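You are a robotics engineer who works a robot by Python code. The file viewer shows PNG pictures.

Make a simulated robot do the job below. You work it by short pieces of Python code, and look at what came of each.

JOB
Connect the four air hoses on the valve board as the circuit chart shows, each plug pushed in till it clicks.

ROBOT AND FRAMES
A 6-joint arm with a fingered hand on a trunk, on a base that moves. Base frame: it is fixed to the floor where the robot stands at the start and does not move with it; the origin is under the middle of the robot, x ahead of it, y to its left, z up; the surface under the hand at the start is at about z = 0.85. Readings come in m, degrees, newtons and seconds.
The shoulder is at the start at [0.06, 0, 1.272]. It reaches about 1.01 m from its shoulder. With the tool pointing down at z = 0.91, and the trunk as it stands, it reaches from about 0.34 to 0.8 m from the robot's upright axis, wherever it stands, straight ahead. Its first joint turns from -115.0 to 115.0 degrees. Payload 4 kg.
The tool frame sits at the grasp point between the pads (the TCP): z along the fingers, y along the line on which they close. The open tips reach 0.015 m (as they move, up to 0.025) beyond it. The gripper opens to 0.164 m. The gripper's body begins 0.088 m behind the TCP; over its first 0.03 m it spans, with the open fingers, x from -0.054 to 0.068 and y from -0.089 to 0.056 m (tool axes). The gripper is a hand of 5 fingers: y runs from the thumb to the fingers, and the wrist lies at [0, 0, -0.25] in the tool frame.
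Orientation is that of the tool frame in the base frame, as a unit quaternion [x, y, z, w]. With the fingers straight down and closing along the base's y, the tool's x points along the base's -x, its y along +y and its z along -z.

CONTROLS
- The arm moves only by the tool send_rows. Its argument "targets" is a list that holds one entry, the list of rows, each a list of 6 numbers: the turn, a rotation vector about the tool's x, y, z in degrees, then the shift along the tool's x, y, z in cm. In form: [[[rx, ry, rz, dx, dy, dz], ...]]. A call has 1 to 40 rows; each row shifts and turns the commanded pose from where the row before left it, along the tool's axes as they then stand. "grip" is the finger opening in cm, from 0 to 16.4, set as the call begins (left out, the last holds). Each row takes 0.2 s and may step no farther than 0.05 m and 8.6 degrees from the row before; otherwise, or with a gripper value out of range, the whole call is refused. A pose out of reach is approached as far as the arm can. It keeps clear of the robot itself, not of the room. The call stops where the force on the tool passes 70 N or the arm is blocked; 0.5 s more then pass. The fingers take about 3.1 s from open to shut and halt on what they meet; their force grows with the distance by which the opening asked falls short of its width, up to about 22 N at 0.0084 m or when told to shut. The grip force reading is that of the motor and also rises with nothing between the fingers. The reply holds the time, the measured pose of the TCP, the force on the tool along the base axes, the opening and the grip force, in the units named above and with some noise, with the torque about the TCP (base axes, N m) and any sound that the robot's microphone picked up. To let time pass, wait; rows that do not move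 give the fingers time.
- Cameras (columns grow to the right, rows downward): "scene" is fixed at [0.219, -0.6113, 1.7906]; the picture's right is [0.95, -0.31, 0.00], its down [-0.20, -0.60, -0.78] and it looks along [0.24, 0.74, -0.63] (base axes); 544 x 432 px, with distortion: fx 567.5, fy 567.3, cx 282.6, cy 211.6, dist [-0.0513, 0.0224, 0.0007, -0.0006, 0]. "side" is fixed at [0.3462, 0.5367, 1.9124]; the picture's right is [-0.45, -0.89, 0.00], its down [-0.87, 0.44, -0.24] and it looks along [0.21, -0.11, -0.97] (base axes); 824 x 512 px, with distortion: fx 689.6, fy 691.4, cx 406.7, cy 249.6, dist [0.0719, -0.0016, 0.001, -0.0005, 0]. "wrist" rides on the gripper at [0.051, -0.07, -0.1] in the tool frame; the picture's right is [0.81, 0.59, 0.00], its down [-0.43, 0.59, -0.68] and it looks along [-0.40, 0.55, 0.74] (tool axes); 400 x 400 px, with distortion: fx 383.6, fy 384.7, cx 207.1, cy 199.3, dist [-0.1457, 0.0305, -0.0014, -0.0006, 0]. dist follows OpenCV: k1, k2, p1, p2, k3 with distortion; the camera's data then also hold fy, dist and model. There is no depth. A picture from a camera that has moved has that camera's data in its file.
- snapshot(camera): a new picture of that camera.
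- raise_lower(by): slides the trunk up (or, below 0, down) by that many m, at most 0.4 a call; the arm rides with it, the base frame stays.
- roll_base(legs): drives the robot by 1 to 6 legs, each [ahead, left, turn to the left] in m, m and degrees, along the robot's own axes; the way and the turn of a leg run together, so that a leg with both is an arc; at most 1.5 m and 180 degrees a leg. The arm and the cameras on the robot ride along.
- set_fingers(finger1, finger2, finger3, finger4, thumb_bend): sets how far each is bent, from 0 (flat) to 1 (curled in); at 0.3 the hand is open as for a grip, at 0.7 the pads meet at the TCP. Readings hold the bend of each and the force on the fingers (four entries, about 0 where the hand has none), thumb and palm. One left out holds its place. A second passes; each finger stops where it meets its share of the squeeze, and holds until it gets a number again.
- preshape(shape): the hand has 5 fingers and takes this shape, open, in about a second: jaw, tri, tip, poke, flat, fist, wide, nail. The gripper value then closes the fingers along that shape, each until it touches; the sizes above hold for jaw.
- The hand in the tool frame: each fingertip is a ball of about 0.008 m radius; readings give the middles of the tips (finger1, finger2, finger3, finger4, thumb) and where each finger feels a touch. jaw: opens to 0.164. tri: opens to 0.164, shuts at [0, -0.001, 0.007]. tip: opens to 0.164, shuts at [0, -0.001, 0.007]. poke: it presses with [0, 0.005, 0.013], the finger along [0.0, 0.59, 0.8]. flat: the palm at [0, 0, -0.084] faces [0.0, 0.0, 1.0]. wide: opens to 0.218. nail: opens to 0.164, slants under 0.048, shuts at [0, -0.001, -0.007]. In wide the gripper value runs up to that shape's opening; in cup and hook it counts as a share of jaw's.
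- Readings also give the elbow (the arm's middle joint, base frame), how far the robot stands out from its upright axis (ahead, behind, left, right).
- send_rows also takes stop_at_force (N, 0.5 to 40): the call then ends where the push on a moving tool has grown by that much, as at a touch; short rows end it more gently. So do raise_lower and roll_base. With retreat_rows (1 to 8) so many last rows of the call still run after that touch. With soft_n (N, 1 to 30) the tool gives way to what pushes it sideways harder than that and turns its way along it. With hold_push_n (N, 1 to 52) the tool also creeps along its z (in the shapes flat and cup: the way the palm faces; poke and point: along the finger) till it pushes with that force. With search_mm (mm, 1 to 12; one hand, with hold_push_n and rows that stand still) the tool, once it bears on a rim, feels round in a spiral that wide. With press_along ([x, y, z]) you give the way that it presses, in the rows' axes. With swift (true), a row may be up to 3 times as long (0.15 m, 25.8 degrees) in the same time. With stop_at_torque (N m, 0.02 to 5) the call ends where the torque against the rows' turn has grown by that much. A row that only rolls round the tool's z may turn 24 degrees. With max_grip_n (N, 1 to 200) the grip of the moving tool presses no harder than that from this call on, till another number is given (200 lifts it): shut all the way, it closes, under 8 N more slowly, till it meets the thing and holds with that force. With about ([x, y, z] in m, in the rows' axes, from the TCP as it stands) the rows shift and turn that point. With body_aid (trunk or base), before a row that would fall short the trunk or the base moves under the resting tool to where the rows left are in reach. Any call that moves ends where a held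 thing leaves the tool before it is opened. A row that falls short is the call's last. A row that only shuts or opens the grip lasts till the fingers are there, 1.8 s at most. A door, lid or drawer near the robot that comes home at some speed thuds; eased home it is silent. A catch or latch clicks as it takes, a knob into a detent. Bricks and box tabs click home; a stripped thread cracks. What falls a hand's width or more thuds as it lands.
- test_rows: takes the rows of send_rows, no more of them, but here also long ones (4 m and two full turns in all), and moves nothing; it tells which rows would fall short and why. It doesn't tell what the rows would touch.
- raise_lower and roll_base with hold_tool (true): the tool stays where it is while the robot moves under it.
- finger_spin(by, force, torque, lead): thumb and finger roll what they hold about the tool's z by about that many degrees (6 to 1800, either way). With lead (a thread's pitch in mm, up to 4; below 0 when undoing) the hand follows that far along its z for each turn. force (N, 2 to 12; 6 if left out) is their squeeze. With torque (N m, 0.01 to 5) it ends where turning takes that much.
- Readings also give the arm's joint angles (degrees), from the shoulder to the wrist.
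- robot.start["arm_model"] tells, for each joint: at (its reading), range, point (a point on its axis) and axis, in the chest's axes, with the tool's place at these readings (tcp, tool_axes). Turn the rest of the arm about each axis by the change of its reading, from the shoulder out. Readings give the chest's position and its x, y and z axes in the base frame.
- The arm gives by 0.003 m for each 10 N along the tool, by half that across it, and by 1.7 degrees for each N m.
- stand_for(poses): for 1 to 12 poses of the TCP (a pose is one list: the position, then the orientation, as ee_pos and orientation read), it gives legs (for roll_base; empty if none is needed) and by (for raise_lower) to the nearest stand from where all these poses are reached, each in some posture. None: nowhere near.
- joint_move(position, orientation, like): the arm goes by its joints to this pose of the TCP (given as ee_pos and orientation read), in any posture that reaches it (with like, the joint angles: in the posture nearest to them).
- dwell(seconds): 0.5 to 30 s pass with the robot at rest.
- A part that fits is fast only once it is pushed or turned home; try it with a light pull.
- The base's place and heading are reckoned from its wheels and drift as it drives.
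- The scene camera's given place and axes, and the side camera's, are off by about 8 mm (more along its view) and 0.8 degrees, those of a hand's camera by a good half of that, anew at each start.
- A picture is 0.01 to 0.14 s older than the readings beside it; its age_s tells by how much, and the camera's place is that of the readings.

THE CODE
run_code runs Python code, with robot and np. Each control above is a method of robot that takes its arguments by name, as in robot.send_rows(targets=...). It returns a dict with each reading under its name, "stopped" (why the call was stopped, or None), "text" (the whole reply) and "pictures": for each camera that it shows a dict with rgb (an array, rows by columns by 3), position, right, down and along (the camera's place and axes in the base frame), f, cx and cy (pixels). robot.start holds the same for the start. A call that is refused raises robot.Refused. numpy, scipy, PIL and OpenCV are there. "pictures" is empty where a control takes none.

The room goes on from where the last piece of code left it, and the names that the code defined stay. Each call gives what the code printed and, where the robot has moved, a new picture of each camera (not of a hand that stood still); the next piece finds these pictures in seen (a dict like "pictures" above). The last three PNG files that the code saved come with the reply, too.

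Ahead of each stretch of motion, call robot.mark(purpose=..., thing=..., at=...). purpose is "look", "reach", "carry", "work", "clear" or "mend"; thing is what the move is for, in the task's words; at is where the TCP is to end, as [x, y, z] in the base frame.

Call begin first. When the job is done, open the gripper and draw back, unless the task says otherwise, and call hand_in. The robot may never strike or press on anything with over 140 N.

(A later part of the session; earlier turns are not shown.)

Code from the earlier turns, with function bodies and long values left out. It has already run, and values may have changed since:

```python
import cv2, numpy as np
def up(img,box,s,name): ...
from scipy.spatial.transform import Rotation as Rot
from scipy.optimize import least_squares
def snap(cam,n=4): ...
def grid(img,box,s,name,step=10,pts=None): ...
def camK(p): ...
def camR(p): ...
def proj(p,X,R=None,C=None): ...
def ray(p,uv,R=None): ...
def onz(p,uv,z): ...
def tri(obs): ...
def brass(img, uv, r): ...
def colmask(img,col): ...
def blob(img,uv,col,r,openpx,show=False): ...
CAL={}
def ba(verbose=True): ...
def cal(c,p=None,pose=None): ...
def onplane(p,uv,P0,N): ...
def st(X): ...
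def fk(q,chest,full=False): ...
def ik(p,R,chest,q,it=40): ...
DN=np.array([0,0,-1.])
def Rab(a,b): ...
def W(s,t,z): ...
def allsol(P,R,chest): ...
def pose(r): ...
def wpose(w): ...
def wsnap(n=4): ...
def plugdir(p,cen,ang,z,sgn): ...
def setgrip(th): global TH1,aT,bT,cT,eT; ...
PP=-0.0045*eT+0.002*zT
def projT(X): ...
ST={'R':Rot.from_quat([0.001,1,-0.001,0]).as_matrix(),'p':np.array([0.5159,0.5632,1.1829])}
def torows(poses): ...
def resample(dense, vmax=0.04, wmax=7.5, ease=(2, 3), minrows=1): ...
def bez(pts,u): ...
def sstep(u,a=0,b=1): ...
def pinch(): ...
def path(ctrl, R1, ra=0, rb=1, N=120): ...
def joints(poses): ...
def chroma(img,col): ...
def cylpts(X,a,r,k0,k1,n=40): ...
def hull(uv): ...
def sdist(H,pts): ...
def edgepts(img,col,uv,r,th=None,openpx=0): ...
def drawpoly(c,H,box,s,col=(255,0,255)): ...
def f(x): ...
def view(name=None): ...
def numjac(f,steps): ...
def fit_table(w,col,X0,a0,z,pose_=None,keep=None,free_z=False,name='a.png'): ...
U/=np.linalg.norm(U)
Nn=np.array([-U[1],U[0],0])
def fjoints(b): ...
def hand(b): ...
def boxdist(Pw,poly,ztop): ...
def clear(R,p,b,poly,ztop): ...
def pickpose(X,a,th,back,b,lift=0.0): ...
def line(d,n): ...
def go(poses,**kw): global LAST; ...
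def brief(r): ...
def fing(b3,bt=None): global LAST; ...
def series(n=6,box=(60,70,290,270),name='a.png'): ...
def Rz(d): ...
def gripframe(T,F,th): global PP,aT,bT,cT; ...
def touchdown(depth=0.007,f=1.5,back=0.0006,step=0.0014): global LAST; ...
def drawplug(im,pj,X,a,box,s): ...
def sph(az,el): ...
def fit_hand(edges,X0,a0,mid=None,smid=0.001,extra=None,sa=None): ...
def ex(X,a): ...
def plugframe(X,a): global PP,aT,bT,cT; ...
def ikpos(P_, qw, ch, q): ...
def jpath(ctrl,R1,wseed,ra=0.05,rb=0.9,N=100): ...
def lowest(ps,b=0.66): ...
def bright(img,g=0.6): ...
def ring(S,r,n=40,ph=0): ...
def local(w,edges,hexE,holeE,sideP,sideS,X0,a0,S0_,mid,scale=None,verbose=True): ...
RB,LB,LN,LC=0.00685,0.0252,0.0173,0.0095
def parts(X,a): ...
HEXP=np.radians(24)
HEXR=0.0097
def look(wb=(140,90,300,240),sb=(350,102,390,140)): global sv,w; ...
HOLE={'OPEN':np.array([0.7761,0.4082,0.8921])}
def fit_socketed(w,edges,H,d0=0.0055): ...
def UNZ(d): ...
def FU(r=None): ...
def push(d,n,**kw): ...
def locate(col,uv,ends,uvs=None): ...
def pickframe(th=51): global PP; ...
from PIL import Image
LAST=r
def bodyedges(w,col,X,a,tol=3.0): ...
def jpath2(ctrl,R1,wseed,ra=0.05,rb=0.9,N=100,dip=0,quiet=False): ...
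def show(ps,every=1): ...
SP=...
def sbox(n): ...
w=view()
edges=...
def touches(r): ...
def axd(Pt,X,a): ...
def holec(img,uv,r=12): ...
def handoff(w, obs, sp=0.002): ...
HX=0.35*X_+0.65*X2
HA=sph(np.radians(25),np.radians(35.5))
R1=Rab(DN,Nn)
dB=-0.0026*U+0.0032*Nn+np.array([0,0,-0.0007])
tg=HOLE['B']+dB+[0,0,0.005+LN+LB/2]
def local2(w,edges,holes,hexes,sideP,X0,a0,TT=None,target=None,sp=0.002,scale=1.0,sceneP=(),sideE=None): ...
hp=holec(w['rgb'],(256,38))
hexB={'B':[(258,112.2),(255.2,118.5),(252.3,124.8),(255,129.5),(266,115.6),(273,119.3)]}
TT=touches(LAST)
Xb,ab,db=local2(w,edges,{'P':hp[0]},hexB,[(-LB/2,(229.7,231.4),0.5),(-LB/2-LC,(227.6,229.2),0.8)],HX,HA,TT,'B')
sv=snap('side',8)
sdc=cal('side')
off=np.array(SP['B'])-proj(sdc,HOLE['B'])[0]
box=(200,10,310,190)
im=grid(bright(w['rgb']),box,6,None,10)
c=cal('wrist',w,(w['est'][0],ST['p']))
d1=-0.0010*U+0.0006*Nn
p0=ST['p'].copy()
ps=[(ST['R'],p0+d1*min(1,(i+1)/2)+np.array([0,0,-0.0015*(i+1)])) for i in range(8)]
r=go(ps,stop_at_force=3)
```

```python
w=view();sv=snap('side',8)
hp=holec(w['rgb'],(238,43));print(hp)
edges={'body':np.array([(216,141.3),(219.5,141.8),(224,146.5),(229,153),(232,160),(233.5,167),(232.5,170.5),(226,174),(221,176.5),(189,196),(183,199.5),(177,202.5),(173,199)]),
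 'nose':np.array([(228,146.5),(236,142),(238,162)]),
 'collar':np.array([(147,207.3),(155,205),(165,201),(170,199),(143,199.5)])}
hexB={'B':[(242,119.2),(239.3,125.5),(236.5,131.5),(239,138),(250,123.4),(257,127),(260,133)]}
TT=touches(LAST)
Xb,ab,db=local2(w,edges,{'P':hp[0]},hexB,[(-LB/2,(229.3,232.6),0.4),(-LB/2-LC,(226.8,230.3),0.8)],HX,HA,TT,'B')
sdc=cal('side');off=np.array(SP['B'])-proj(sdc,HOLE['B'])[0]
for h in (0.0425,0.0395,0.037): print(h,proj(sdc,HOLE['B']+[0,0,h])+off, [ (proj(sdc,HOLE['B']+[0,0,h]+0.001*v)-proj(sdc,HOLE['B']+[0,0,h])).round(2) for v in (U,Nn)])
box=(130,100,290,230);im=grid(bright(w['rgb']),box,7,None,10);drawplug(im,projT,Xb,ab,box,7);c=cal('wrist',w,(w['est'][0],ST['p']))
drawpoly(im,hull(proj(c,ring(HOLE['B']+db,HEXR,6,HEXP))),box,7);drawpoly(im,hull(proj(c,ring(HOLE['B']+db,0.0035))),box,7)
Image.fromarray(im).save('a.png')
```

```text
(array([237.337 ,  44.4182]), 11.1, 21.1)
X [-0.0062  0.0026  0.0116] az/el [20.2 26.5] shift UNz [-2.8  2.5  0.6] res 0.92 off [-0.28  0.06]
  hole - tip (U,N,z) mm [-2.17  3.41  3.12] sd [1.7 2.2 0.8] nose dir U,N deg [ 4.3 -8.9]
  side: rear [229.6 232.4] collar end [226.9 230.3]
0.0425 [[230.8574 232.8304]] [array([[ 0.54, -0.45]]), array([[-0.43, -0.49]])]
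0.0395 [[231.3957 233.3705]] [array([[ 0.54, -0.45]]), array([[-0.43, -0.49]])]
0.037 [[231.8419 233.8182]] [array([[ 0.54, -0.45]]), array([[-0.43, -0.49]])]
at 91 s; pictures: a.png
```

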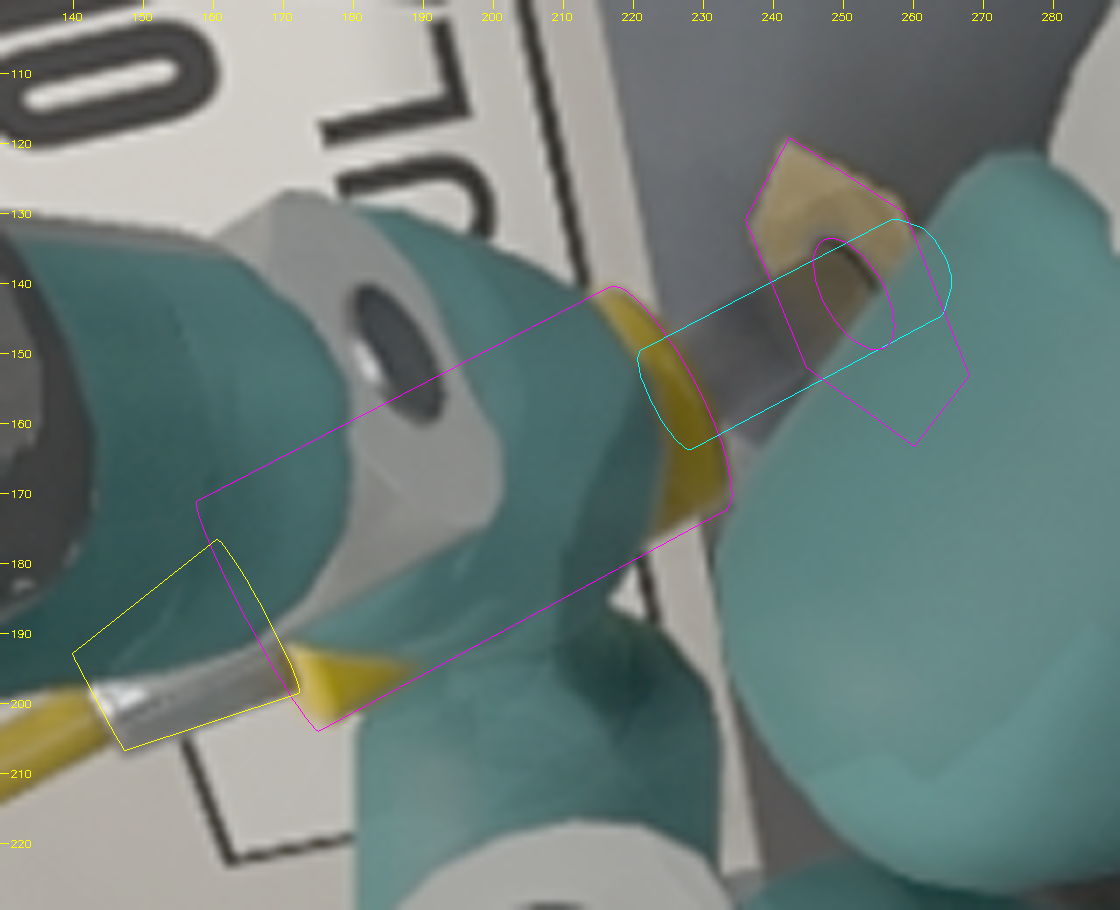

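```python
d1=0.0013*U-0.0024*Nn
p0=ST['p'].copy();ps=[(ST['R'],p0+d1*min(1,(i+1)/2)+np.array([0,0,-z*1e-3])) for i,z in enumerate([0.7,2,4,6,8,8,8])]
robot.mark(purpose='work',thing='push the second yellow plug into valve port B',at=ps[-1][1].tolist())
r=go(ps);print(FU(r))
HX,HA=Xb,ab
look((130,80,310,230),sbox('B'))
```

```text
{'t': 92.4, 'stopped': 'stopped in row 5: the held thing left the tool; the commanded pose is now the measured one', 'ee_pos': [0.6911, 0.6592, 0.9164], 'ft_force': [0.2, -0.1, -0.2], 'ft_torque': [-0.03, -0.01, 0.01], 'grasp_force': 0.0, 'finger forces': [0.0, 0.1, 0.0, 0.0, 0.0, 0.0], 'joint angles': [-44.2, 60.6, 0.0, 93.8, -136.4, 33.6, 43.8]}
  bend [0.75, 0.75, 0.74, 1.0, 0.7] tips [-0.0029, 0.0016, -0.0035] [0.0004, -0.0102, 0.0047] []
read-cmd mm [ 0.4 -0.  -0.2] deg [ 0.13 -0.   -0.34]
[ 0.2  0.2 -0.2]
at 93 s; pictures: scene, wrist, side, a.png, b.png
```

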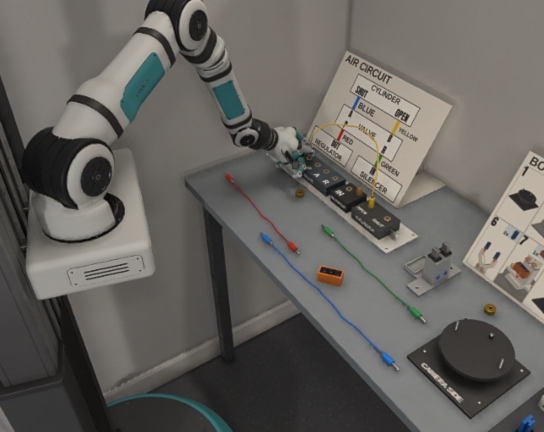

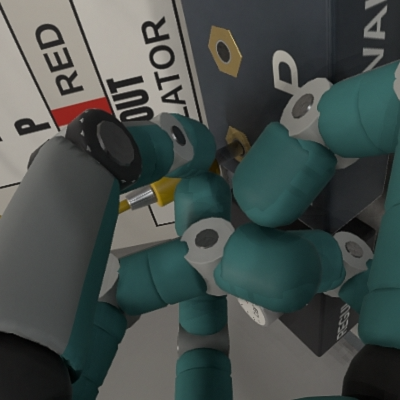

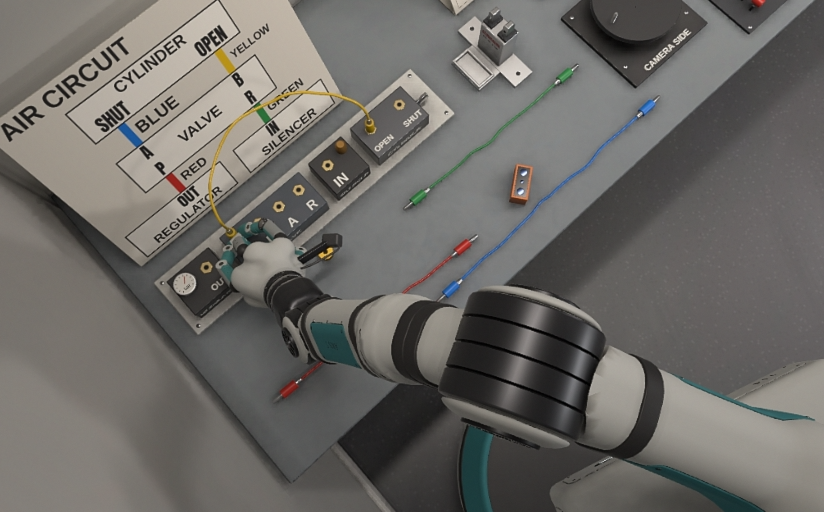

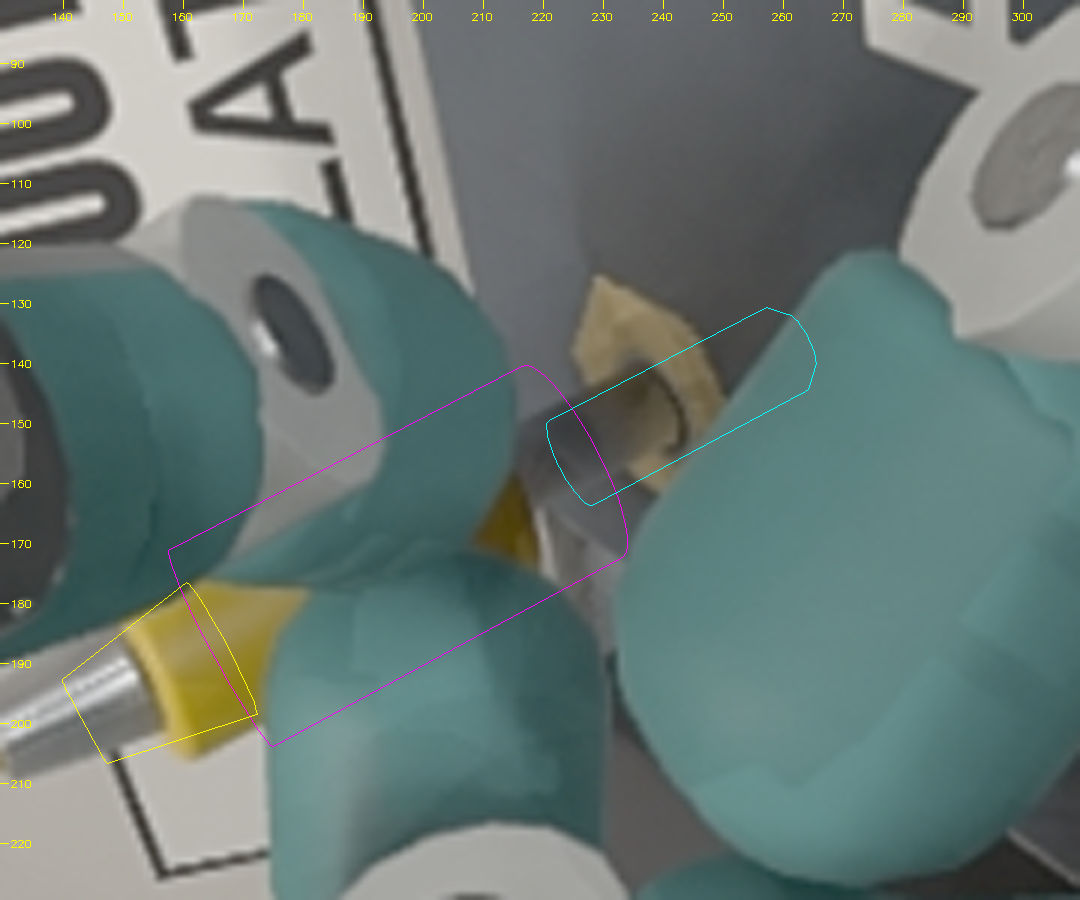

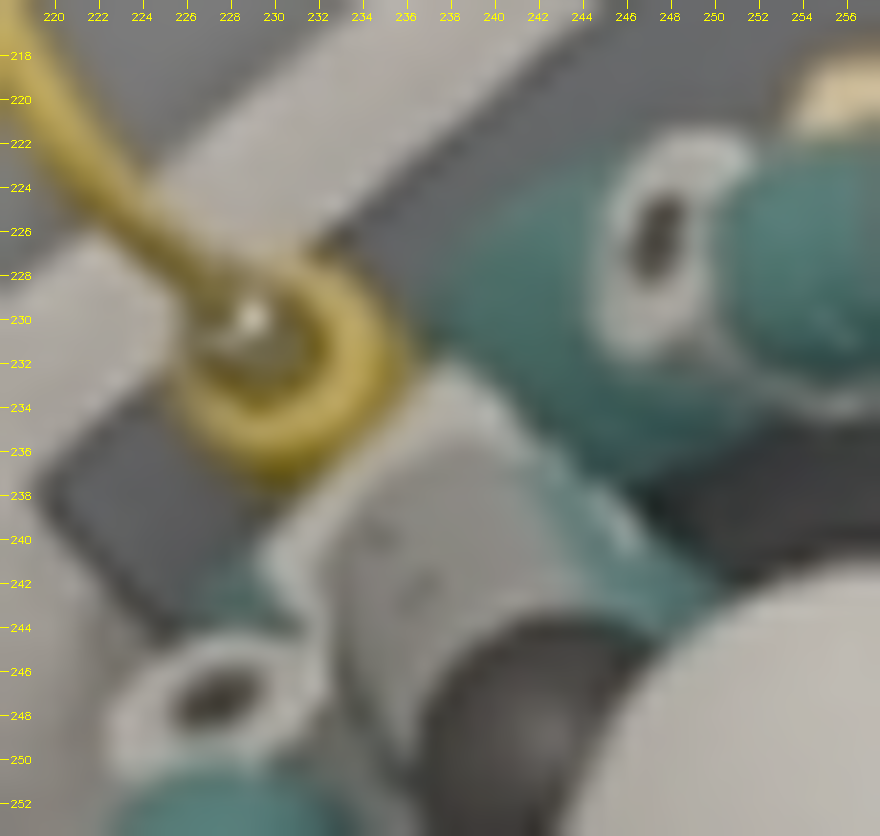

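```python
ST['R'],ST['p']=pose(LAST)   # the commanded pose is now the measured one
w=view();sv=snap('side',8)
hp=holec(w['rgb'],(224,50));print(hp)
grid(bright(w['rgb']),(110,110,270,225),8,'a.png',10)
```

```text
(array([222.9109,  51.4962]), 10.3, 21.0)
at 93 s; pictures: a.png
```

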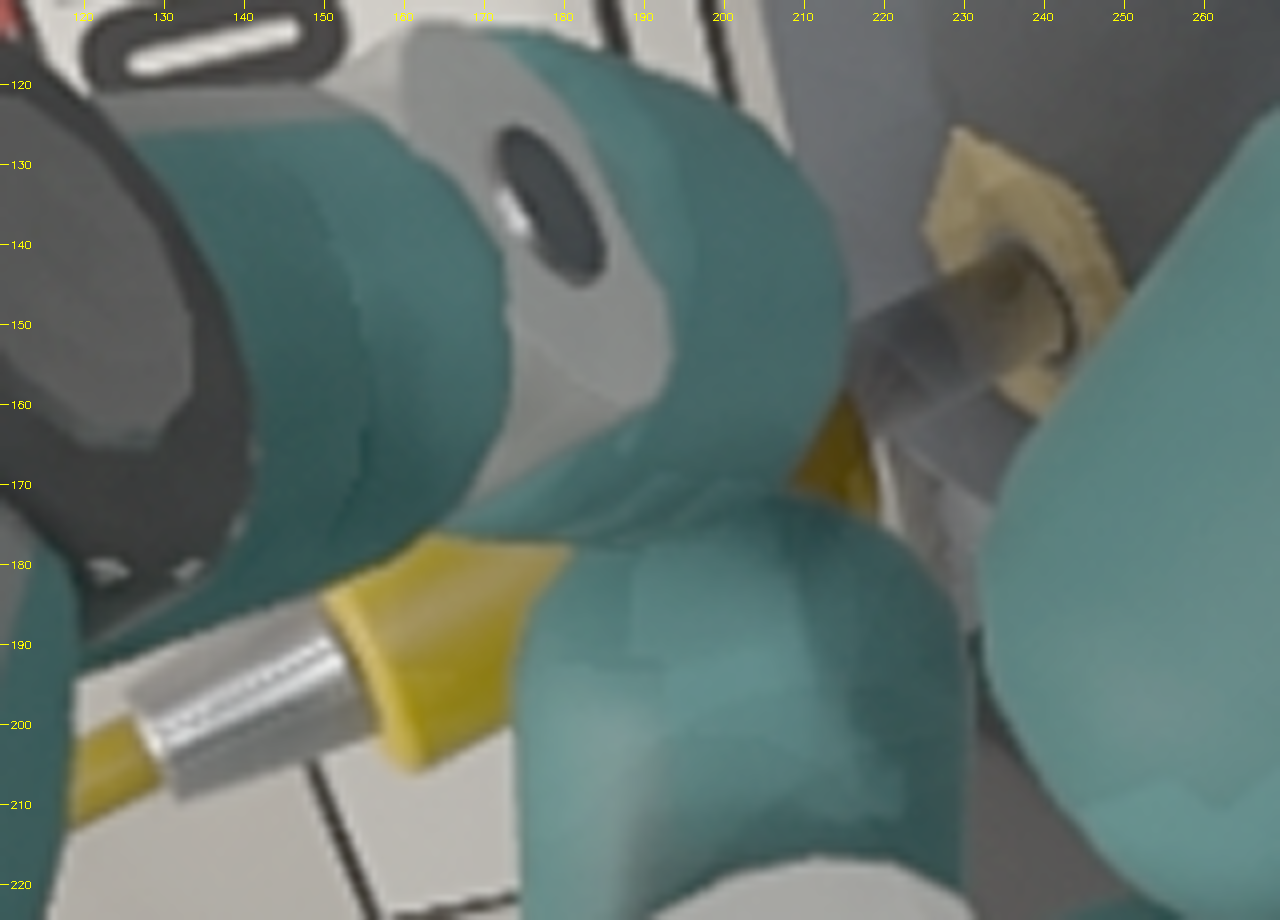

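```python
def fit_in(w,edges,holes,hexes,sideP,target,d0=0.005,sp=0.002):
    # plug standing in a port: depth, lean and board shift
    Rt,pt=w['est'][0],w['cmd'][1];c=cal('wrist',w,(Rt,pt));sdc=cal('side')
    off=np.array(SP[target])-proj(sdc,HOLE[target])[0]
    def geo(x):
        a=np.array([0,0,-1.])+x[1]*U+x[2]*Nn;a/=np.linalg.norm(a);d=x[3:6];return HOLE[target]+d+a*min(x[0],0.003)*0-a*(LB/2+LN-x[0]),a,d
    def f(x):
        X,a,d=geo(x);P_=parts(X,a)
        r=[sdist(hull(proj(c,P_[n])),np.array(E,float))/0.7 for n,E in edges.items()]
        for n,uv in holes.items(): r.append((proj(c,HOLE[n]+d)[0]-uv)/0.35)
        for n,E in hexes.items(): r.append(sdist(hull(proj(c,ring(HOLE[n]+d,HEXR,6,HEXP))),np.array(E,float))/0.7)
        for kk,uv,sg in sideP: r.append((proj(sdc,X-d+a*kk)[0]+off-uv)/sg)
        r+= [d/sp,x[1:3]/0.15]
        return np.concatenate(r)
    stp=[1e-4,3e-3,3e-3,1e-4,1e-4,1e-4];s=least_squares(f,[d0,0,0,0,0,0],x_scale=np.array(stp)*10,loss='soft_l1',f_scale=1.5,jac=numjac(f,stp))
    X,a,d=geo(s.x);print('depth mm',(s.x[0]*1e3).round(1),'nose dir U,N deg',np.degrees(s.x[1:3]).round(1),'shift UNz',np.round([d@U*1e3,d@Nn*1e3,d[2]*1e3],1),'res',np.abs(s.fun).mean().round(2))
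    return X,a,d,s.x[0]
edges={'body':[(161.5,206),(158,204),(167,203.3),(173,200.3),(150,184.5),(216,160),(218.5,167),(219.5,173)],
 'nose':[(218,149),(226,144.5),(233,141),(224,162.5),(232,158.3)],
 'collar':[(125,196),(131.5,209.5),(140,206.8),(150,203.5),(156,201.3),(135,190.5),(145,186)]}
hexB={'B':[(229,125.3),(227,131.5),(225,138),(227.5,143.5),(237,129.3),(244.5,133.5),(249,143),(235,158.5),(239,161.5)]}
Xw,aw,dB,dep=fit_in(w,edges,{'P':hp[0]},hexB,[(-LB/2,(230.1,231.8),0.4),(-LB/2-LC,(227.6,229.4),0.8)],'B')
box=(110,110,270,225);im=grid(bright(w['rgb']),box,8,None,10);c=cal('wrist',w,(w['est'][0],ST['p']));drawplug(im,lambda Q:proj(c,Q),Xw,aw,box,8);Image.fromarray(im).save('a.png')
Xt=ST['R'].T@(Xw-ST['p']);at=ST['R'].T@aw;print(Xt,at)
def tipof(b,az): J=fjoints(b)[-1];return np.array([J[0]*np.cos(np.radians(az)),J[0]*np.sin(np.radians(az)),J[1]])
for b in (0.76,0.74,0.72,0.70,0.68,0.66,0.64,0.62): print(b,tipof(b,126).round(4),round(axd(tipof(b,126),Xt,at),4))
print('thumb',axd(np.array(LAST['fingertips'][4]),Xt,at))
```

```text
depth mm 3.5 nose dir U,N deg [-0.  -5.4] shift UNz [-3.   3.5 -0.9] res 0.84
[-0.0121  0.0016  0.0128] [0.7851 0.3636 0.5014]
0.76 [ 0.0002 -0.0003 -0.009 ] 0.025
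0.74 [-0.0015  0.002  -0.0064] 0.0219
0.72 [-0.0032  0.0045 -0.0039] 0.019
0.7 [-0.0051  0.007  -0.0015] 0.0167
0.68 [-0.007   0.0097  0.0008] 0.0153
0.66 [-0.0091  0.0125  0.0029] 0.0149
0.64 [-0.0112  0.0154  0.0048] 0.0158
0.62 [-0.0133  0.0184  0.0066] 0.0178
thumb 0.018948376275616467
at 93 s; pictures: a.png
```

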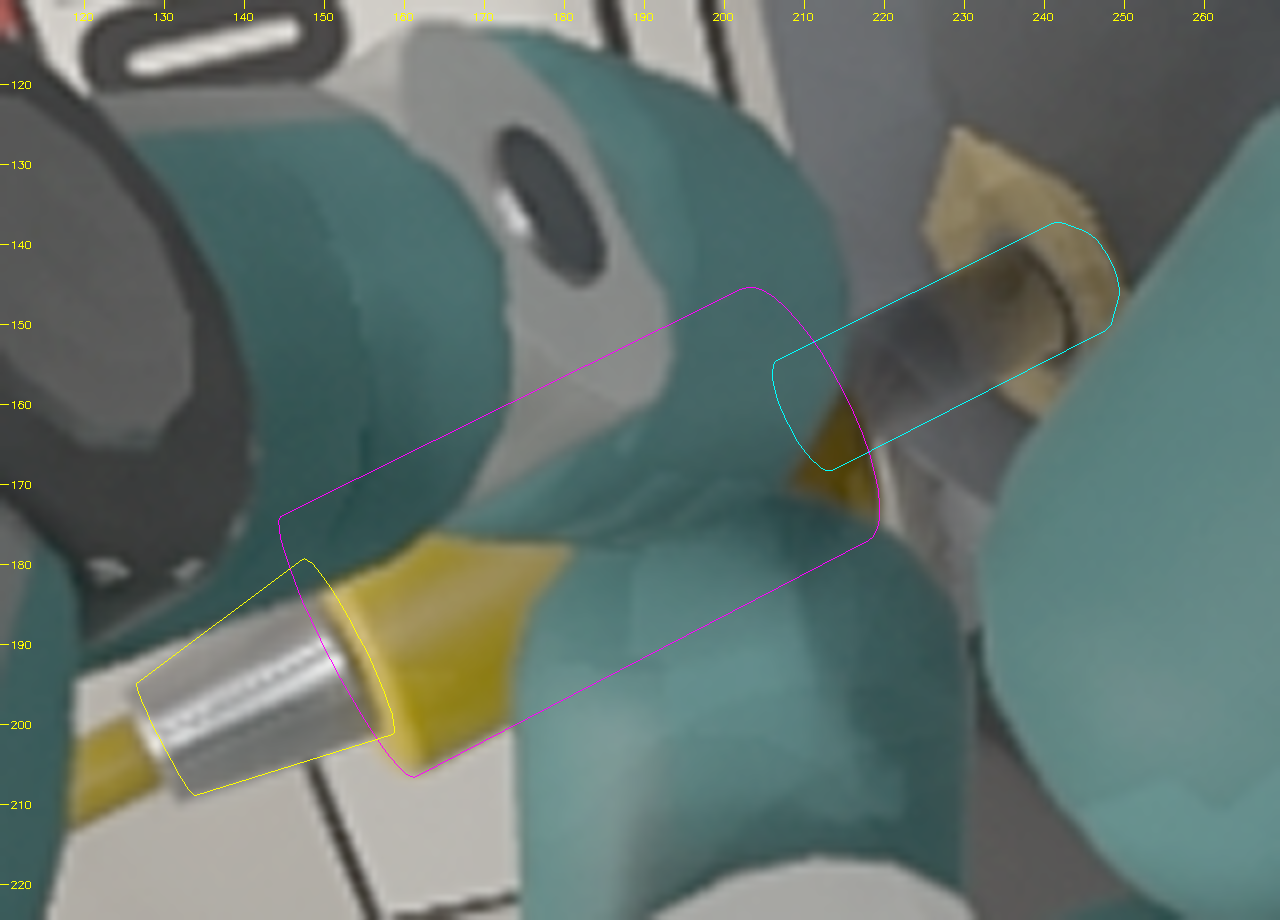

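```python
TC=np.array([0,-0.0098,0.0045]);FC=np.array([-0.005,0.0072,0.0015])
def collarframe(th=48,gap=0.0112):
    global PP
    gripframe(TC,FC,th);c=(FC-TC)/np.linalg.norm(FC-TC);PP=TC+c*gap
collarframe();R1=Rab(DN,Nn);CP=Xw-aw*(LB/2+0.0078)
print('collar pt',CP,st(CP),'pinch now',pinch(),st(pinch()),'turn',np.degrees(Rot.from_matrix(R1@ST['R'].T).as_rotvec()).round(1))
pre=CP-0.012*Nn
ps=resample(path([pinch()+[0,0,0.008]-0.002*Nn,pre],R1),vmax=0.008,wmax=5,ease=(1,1));show(ps)
def plugclear(R,p,tips):
    out=[]
    for t in tips:
        d=p+R@np.array(t)-Xw;k=d@aw;rr=np.linalg.norm(d-k*aw)
        db=np.hypot(max(rr-RB,0),max(abs(k)-LB/2,0));dc=np.hypot(max(rr-0.0038,0),max(abs(k+LB/2+LC/2)-LC/2,0));out.append(round((min(db,dc)-0.008)*1e3,1))
    return out
for R,p in ps: print(plugclear(R,p,[LAST['fingertips'][2],LAST['fingertips'][4]]))
R,p=ps[-1];print('opening',plugclear(R,p,[(-0.005,0.007,0.001),(-0.008,0.0116,0.004),(-0.011,0.016,0.0055),(-0.0139,0.0205,0.006)]))
for k in (0.5,0.75,1): print(plugclear(R,p+k*0.012*Nn,[(-0.0139,0.0205,0.006),LAST['fingertips'][4]]))
```

```text
collar pt [0.7068 0.6706 0.9377] [[0.0588 0.0073]] pinch now [0.694  0.6621 0.9169] [[ 0.0633 -0.0074]] turn [ -3.4  11.3 -12.5]
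0 [ 0.063 -0.008] 0.919 a [-0.02  0.18 -0.98] z [ 0.03  0.8  -0.6 ] 0.037 [ -45.   61.   93. -131.   32.   40.]
1 [ 0.063 -0.008] 0.924 a [-0.01  0.13 -0.99] z [ 0.07  0.76 -0.64] 0.046 [ -45.   60.   91. -119.   29.   31.]
2 [ 0.062 -0.007] 0.929 a [-0.    0.08 -1.  ] z [ 0.11  0.73 -0.68] 0.055 [ -46.   59.   89. -105.   28.   20.]
3 [ 0.06  -0.006] 0.935 a [-0.    0.02 -1.  ] z [ 0.15  0.68 -0.72] 0.065 [-46.  59.  86. -91.  28.   7.]
4 [ 0.059 -0.005] 0.938 a [ 0. -0. -1.] z [ 0.17  0.66 -0.73] 0.07 [-46.  59.  84. -84.  29.   2.]
[np.float64(4.3), np.float64(4.6)]
[np.float64(4.5), np.float64(5.0)]
[np.float64(4.0), np.float64(4.4)]
[np.float64(4.8), np.float64(3.5)]
[np.float64(4.9), np.float64(3.8)]
opening [np.float64(2.0), np.float64(1.2), np.float64(3.5), np.float64(7.5)]
[np.float64(7.6), np.float64(1.4)]
[np.float64(8.2), np.float64(0.3)]
[np.float64(9.1), np.float64(-0.1)]
at 93 s; pictures: none, as the robot has not moved
```

```python
robot.mark(purpose='mend',thing='grip the collar of the second yellow plug, standing in port B',at=(CP-R1@PP).tolist())
r=go(ps)
r=robot.set_fingers(finger3=0.63);LAST=r;brief(r)
ps=line(0.012*Nn-0.0005*U*0,3);r=go(ps+[ps[-1]])
HX,HA=ST['R'].T@(Xw-ST['p']),ST['R'].T@aw
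look((130,80,310,230),sbox('B'))
```

```text
{'t': 94.2, 'ee_pos': [0.6906, 0.6654, 0.9381], 'ft_force': [0.1, 0.3, -0.1], 'ft_torque': [-0.01, 0.01, 0.01], 'grasp_force': 0.0, 'finger forces': [0.0, 0.0, 0.0, 0.1, 0.0, 0.1], 'joint angles': [-46.3, 58.3, 0.0, 85.1, -84.8, 28.1, 2.4]}
  bend [0.75, 0.75, 0.75, 1.0, 0.69] tips [-0.0029, 0.0016, -0.0035] [0.0004, -0.0102, 0.0047] []
read-cmd mm [-1.3  0.5  0.1] deg [0.14 0.19 0.26]
{'t': 95.1, 'ee_pos': [0.6905, 0.6651, 0.9379], 'ft_force': [-0.1, 0.3, 0.2], 'mean force': [0.08, 0.07, 0.14], 'ft_torque': [0.01, -0.01, 0.02], 'grasp_force': 0.1, 'finger forces': [0.1, 0.1, 0.0, 0.0, 0.1, 0.0], 'joint angles': [-46.2, 58.3, 0.0, 85.1, -84.8, 28.1, 2.5]}
  bend [0.75, 0.75, 0.63, 1.0, 0.69] tips [-0.0129, 0.0175, 0.0065] [-0.0006, -0.0092, 0.0043] []
{'t': 96.4, 'ee_pos': [0.7026, 0.6664, 0.9383], 'ft_force': [-1.4, -1.8, 0.1], 'ft_torque': [0.04, 0.03, 0.01], 'grasp_force': 0.1, 'finger forces': [0.1, 0.0, 0.0, 0.0, 0.8, 0.0], 'joint angles': [-45.7, 59.6, 0.0, 82.3, -82.4, 27.9, -0.8]}
  bend [0.75, 0.75, 0.63, 1.0, 0.82] tips [-0.0133, 0.0184, 0.0061] [-0.0001, -0.0049, 0.0003] [('touch', [None, None, None, None, [-0.0015, 0.0011, 0.0028]])]
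read-cmd mm [-0.8 -1.9  0.3] deg [0.14 0.19 0.26]
at 98 s; pictures: scene, wrist, side, a.png, b.png
```

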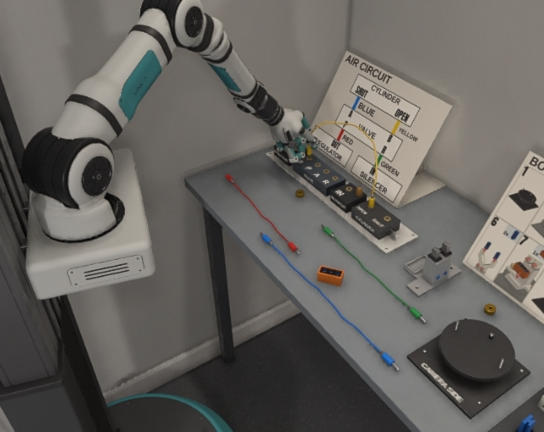

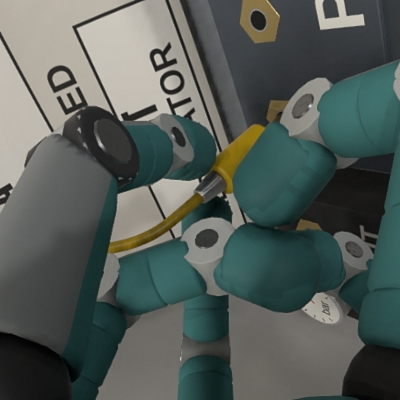

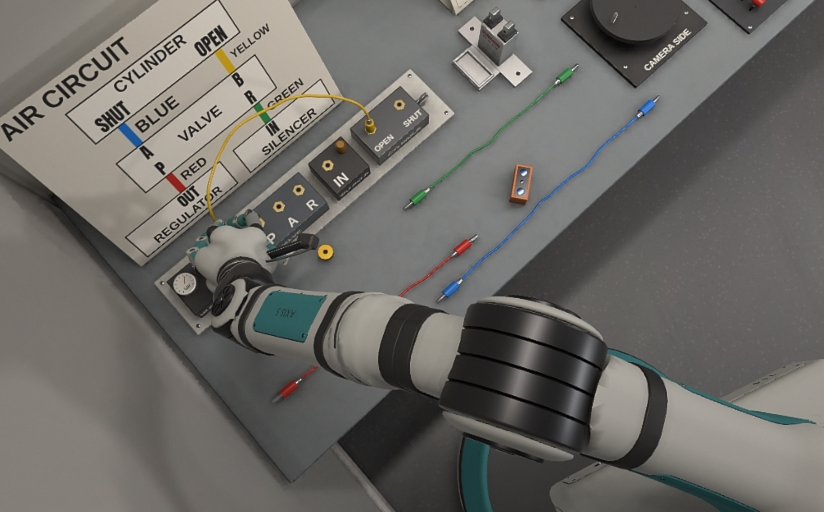

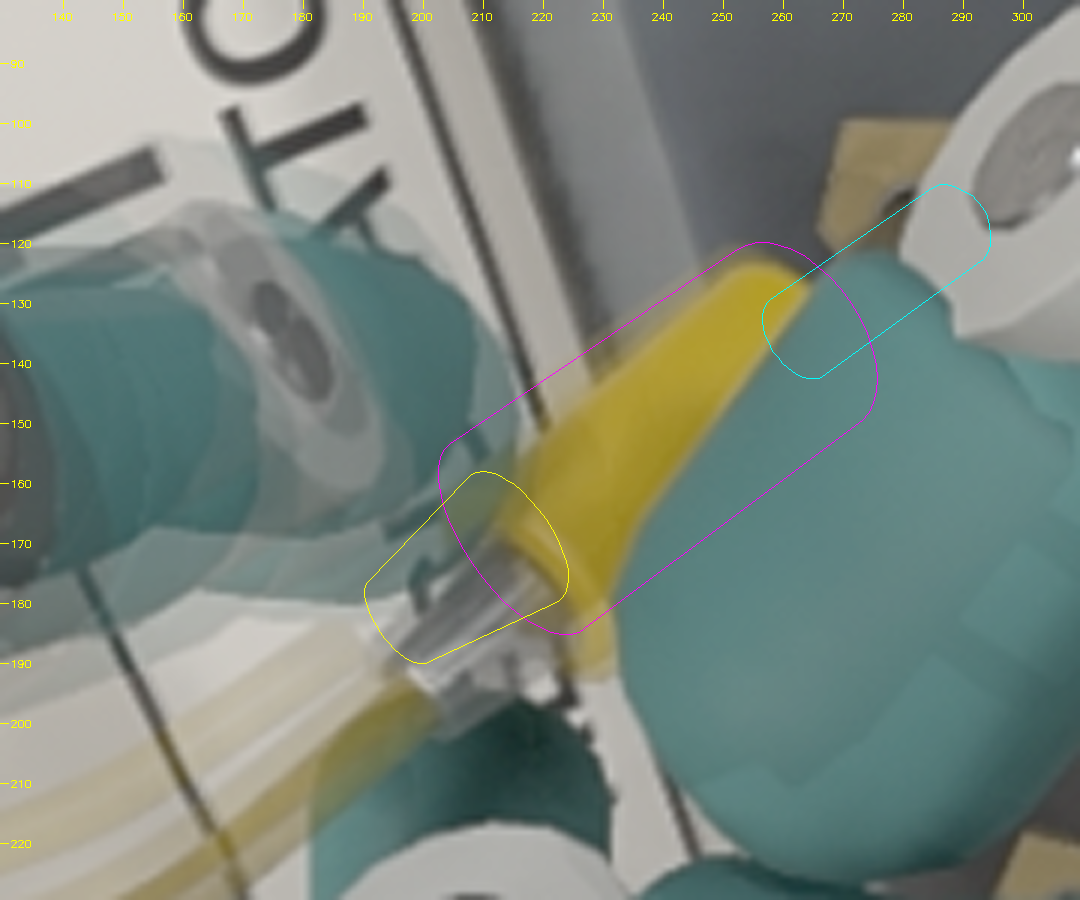

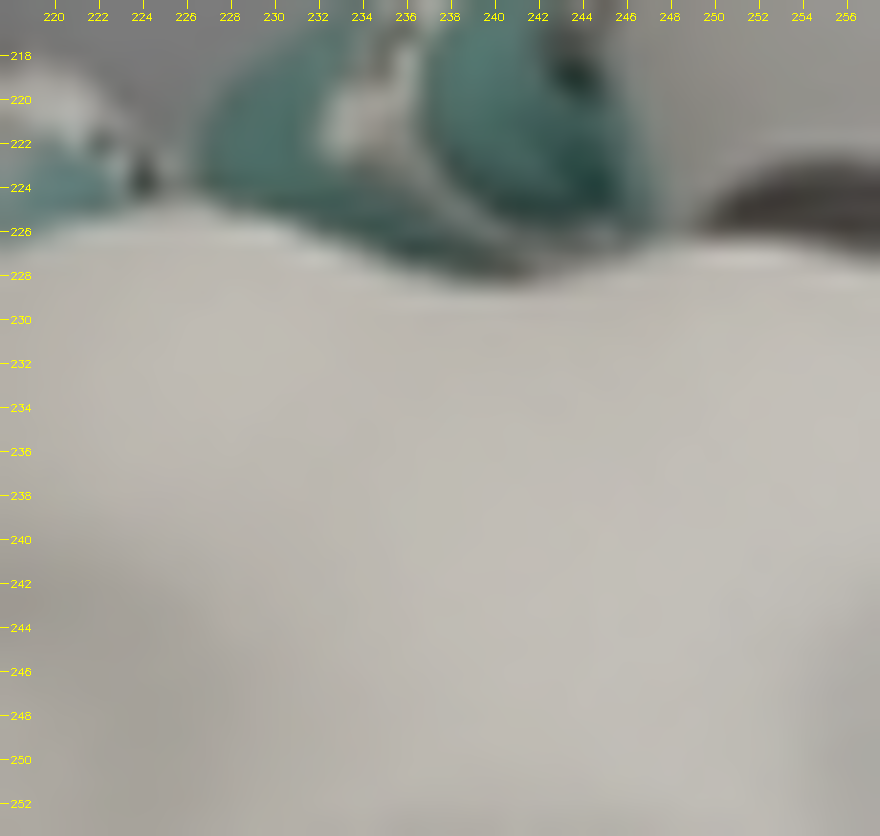

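```python
robot.mark(purpose='mend',thing='grip the collar of the second yellow plug, standing in port B',at=ST['p'].tolist())
r=robot.set_fingers(finger3=0.8);LAST=r;brief(r);print(FU(r))
look((130,80,310,230),sbox('B'))
```

```text
{'t': 98.9, 'ee_pos': [0.7027, 0.6668, 0.9384], 'ft_force': [0.1, 0.0, 1.0], 'mean force': [0.01, 0.02, 0.23], 'ft_torque': [0.02, 0.03, -0.01], 'grasp_force': 0.0, 'finger forces': [0.1, 0.1, 0.1, 0.0, 0.0, 0.0], 'joint angles': [-45.7, 59.6, 0.0, 82.3, -82.4, 27.9, -0.8]}
  bend [0.75, 0.75, 0.75, 1.0, 0.7] tips [-0.0016, 0.0017, -0.0019] [-0.0002, -0.0105, 0.0046] []
[-0.   0.   0.2]
at 99 s; pictures: scene, wrist, side, a.png, b.png
```

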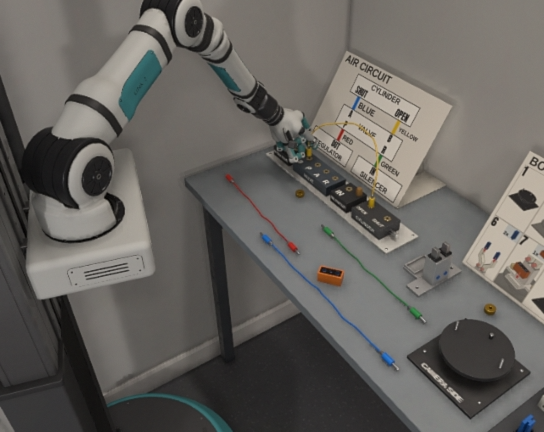

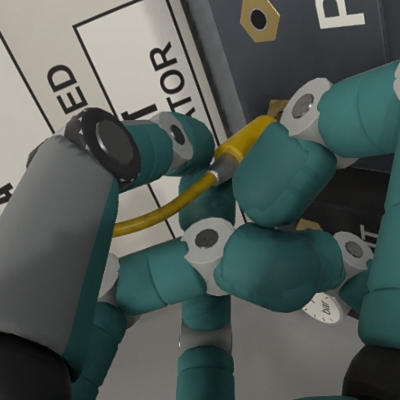

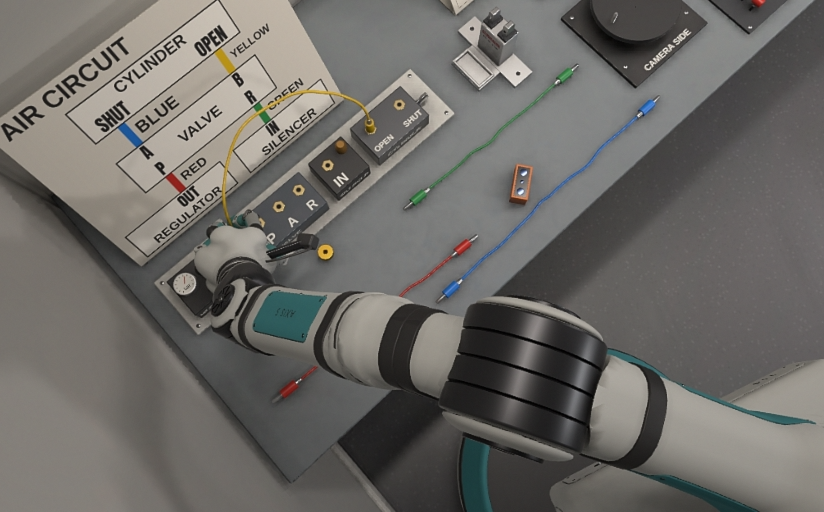

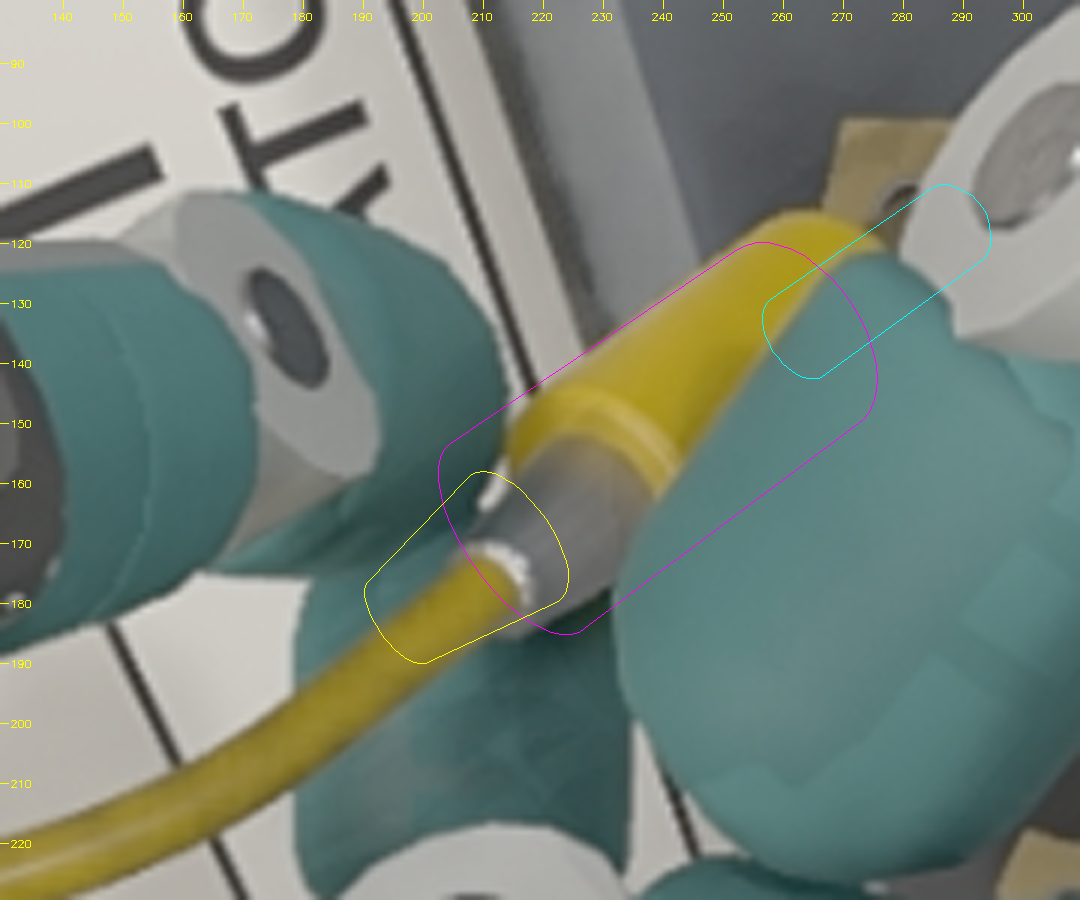

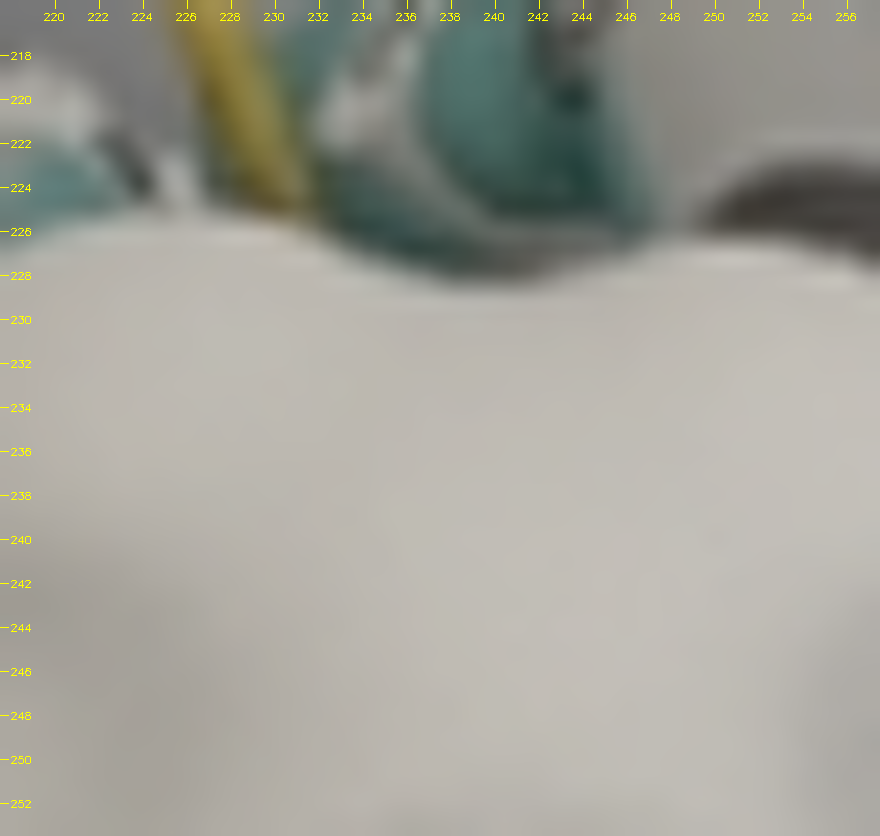

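```python
w=view();hp=holec(w['rgb'],(258,19));print(hp)
edges={'body':[(214.5,154),(217,148.5),(222,144),(232,136.3),(245,126),(255,118.3),(261,115),(266,114.5),(272,116.5),(277,120.5)],
 'collar':[(205,172),(211,164.5),(218,156.5),(215,186),(223,182),(230,178)]}
hexB={'B':[(270,99.3),(279,99.3),(287,99.5),(268.3,107),(267,114)]}
Xw,aw,dB,dep=fit_in(w,edges,{'P':hp[0]},hexB,[],'B')
box=(170,90,300,210);im=grid(bright(w['rgb']),box,8,None,10);c=cal('wrist',w,(w['est'][0],ST['p']));drawplug(im,lambda Q:proj(c,Q),Xw,aw,box,8)
drawpoly(im,hull(proj(c,ring(Xw-aw*LB/2,RB))),box,8) if False else None
Image.fromarray(im).save('a.png')
Xt=ST['R'].T@(Xw-ST['p']);at=ST['R'].T@aw;print(Xt,at,'collar pt',Xt-at*(LB/2+0.0078),PP)
print(plugclear(ST['R'],ST['p'],[LAST['fingertips'][2],LAST['fingertips'][4]]))
print('opening',plugclear(ST['R'],ST['p'],[(-0.005,0.007,0.001),(-0.008,0.0116,0.004),(-0.011,0.016,0.0055),(-0.0139,0.0205,0.006)]))
av=snap('scene',6);uv=proj(cal('scene'),HOLE['B'])[0]
box=(int(uv[0])-25,int(uv[1])-35,int(uv[0])+25,int(uv[1])+15);im=grid(bright(av['rgb'],0.7),box,18,None,5);drawplug(im,lambda Q:proj(cal('scene'),Q-dB),Xw,aw,box,18);Image.fromarray(im).save('b.png')
```

```text
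(array([257.9612,  19.0945]), 14.3, 19.9)
depth mm 6.4 nose dir U,N deg [-1.3  2.4] shift UNz [-2.   3.  -0.2] res 0.54
[0.0152 0.0069 0.0154] [0.5693 0.3241 0.7555] collar pt [ 0.0036  0.0003 -0.0001] [-0.0031  0.0008  0.0026]
[np.float64(-5.8), np.float64(0.4)]
opening [np.float64(-1.0), np.float64(4.5), np.float64(8.8), np.float64(13.6)]
at 99 s; pictures: a.png, b.png
```

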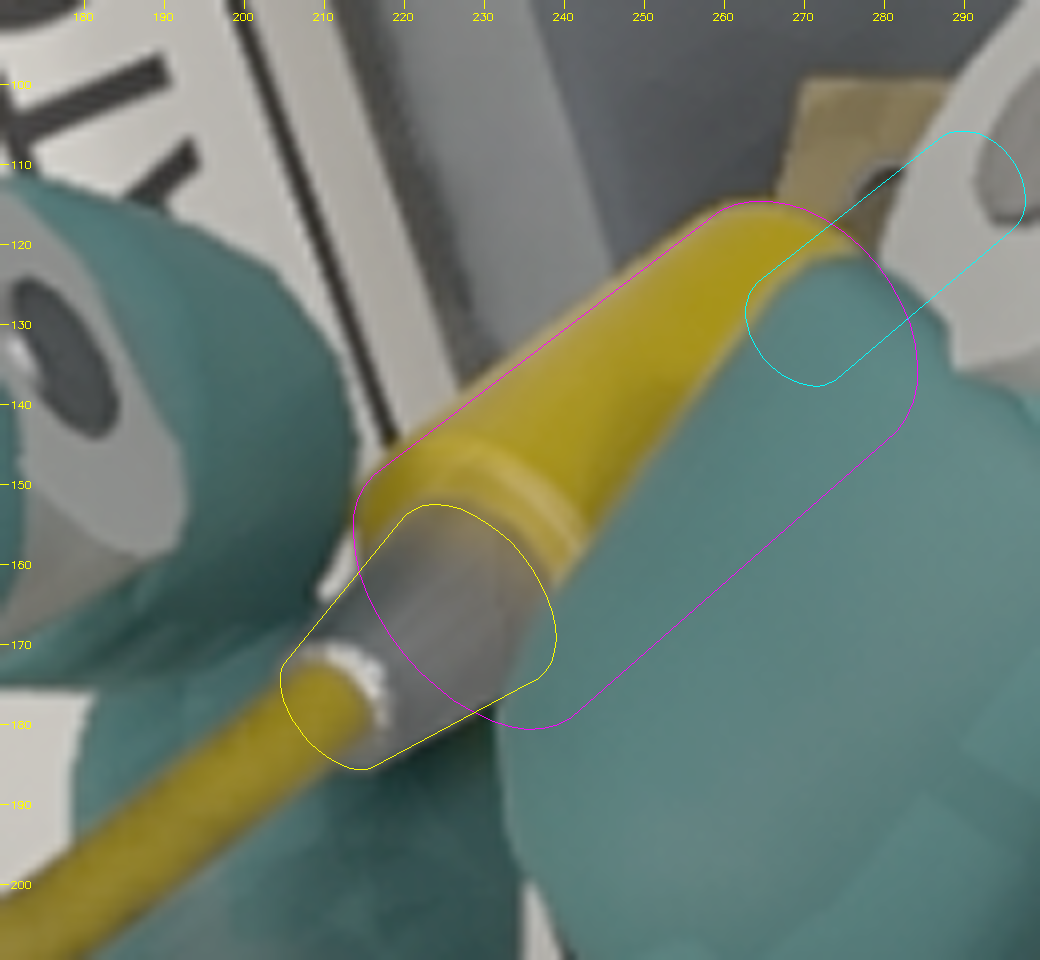

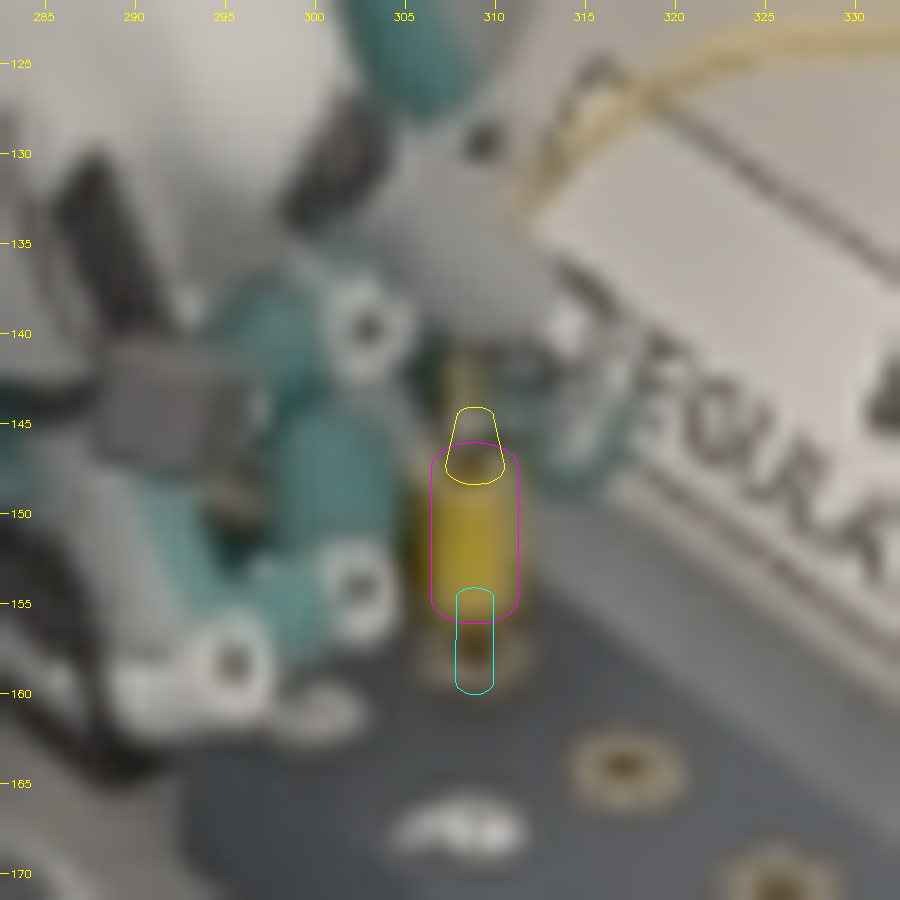

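```python
box=(150,90,310,240);im=grid(bright(w['rgb']),box,6,None,10)
def sphere(C,r):
    v=np.random.RandomState(0).randn(600,3);return np.array(C)+r*v/np.linalg.norm(v,axis=1)[:,None]
for t,col in((LAST['fingertips'][2],(255,0,0)),(LAST['fingertips'][4],(0,0,255))):
    drawpoly(im,hull(projT(sphere(t,0.008))),box,6,col)
Image.fromarray(im).save('a.png')
print(CAL['Cm'],np.linalg.norm(CAL['Cm']))
box=(205,195,255,250);sv=snap('side',6);im=grid(bright(sv['rgb'],0.7),box,18,None,5)
sdc=cal('side');off=np.array(SP['B'])-proj(sdc,HOLE['B'])[0]
for h in np.arange(0,0.12,0.01):
    q=proj(sdc,HOLE['B']+[0,0,h])[0]+off;cv2.circle(im,tuple(np.round((q-box[:2]+0.5)*18).astype(int).tolist()),4,(255,0,255),-1)
Image.fromarray(im).save('b.png')
Image.fromarray(bright(w['rgb'])).resize((1000,1000),Image.BICUBIC).save('c.png')
```

```text
[ 0.0496 -0.0676 -0.1017] 0.13177657125888081
at 99 s; pictures: a.png, b.png, c.png
```

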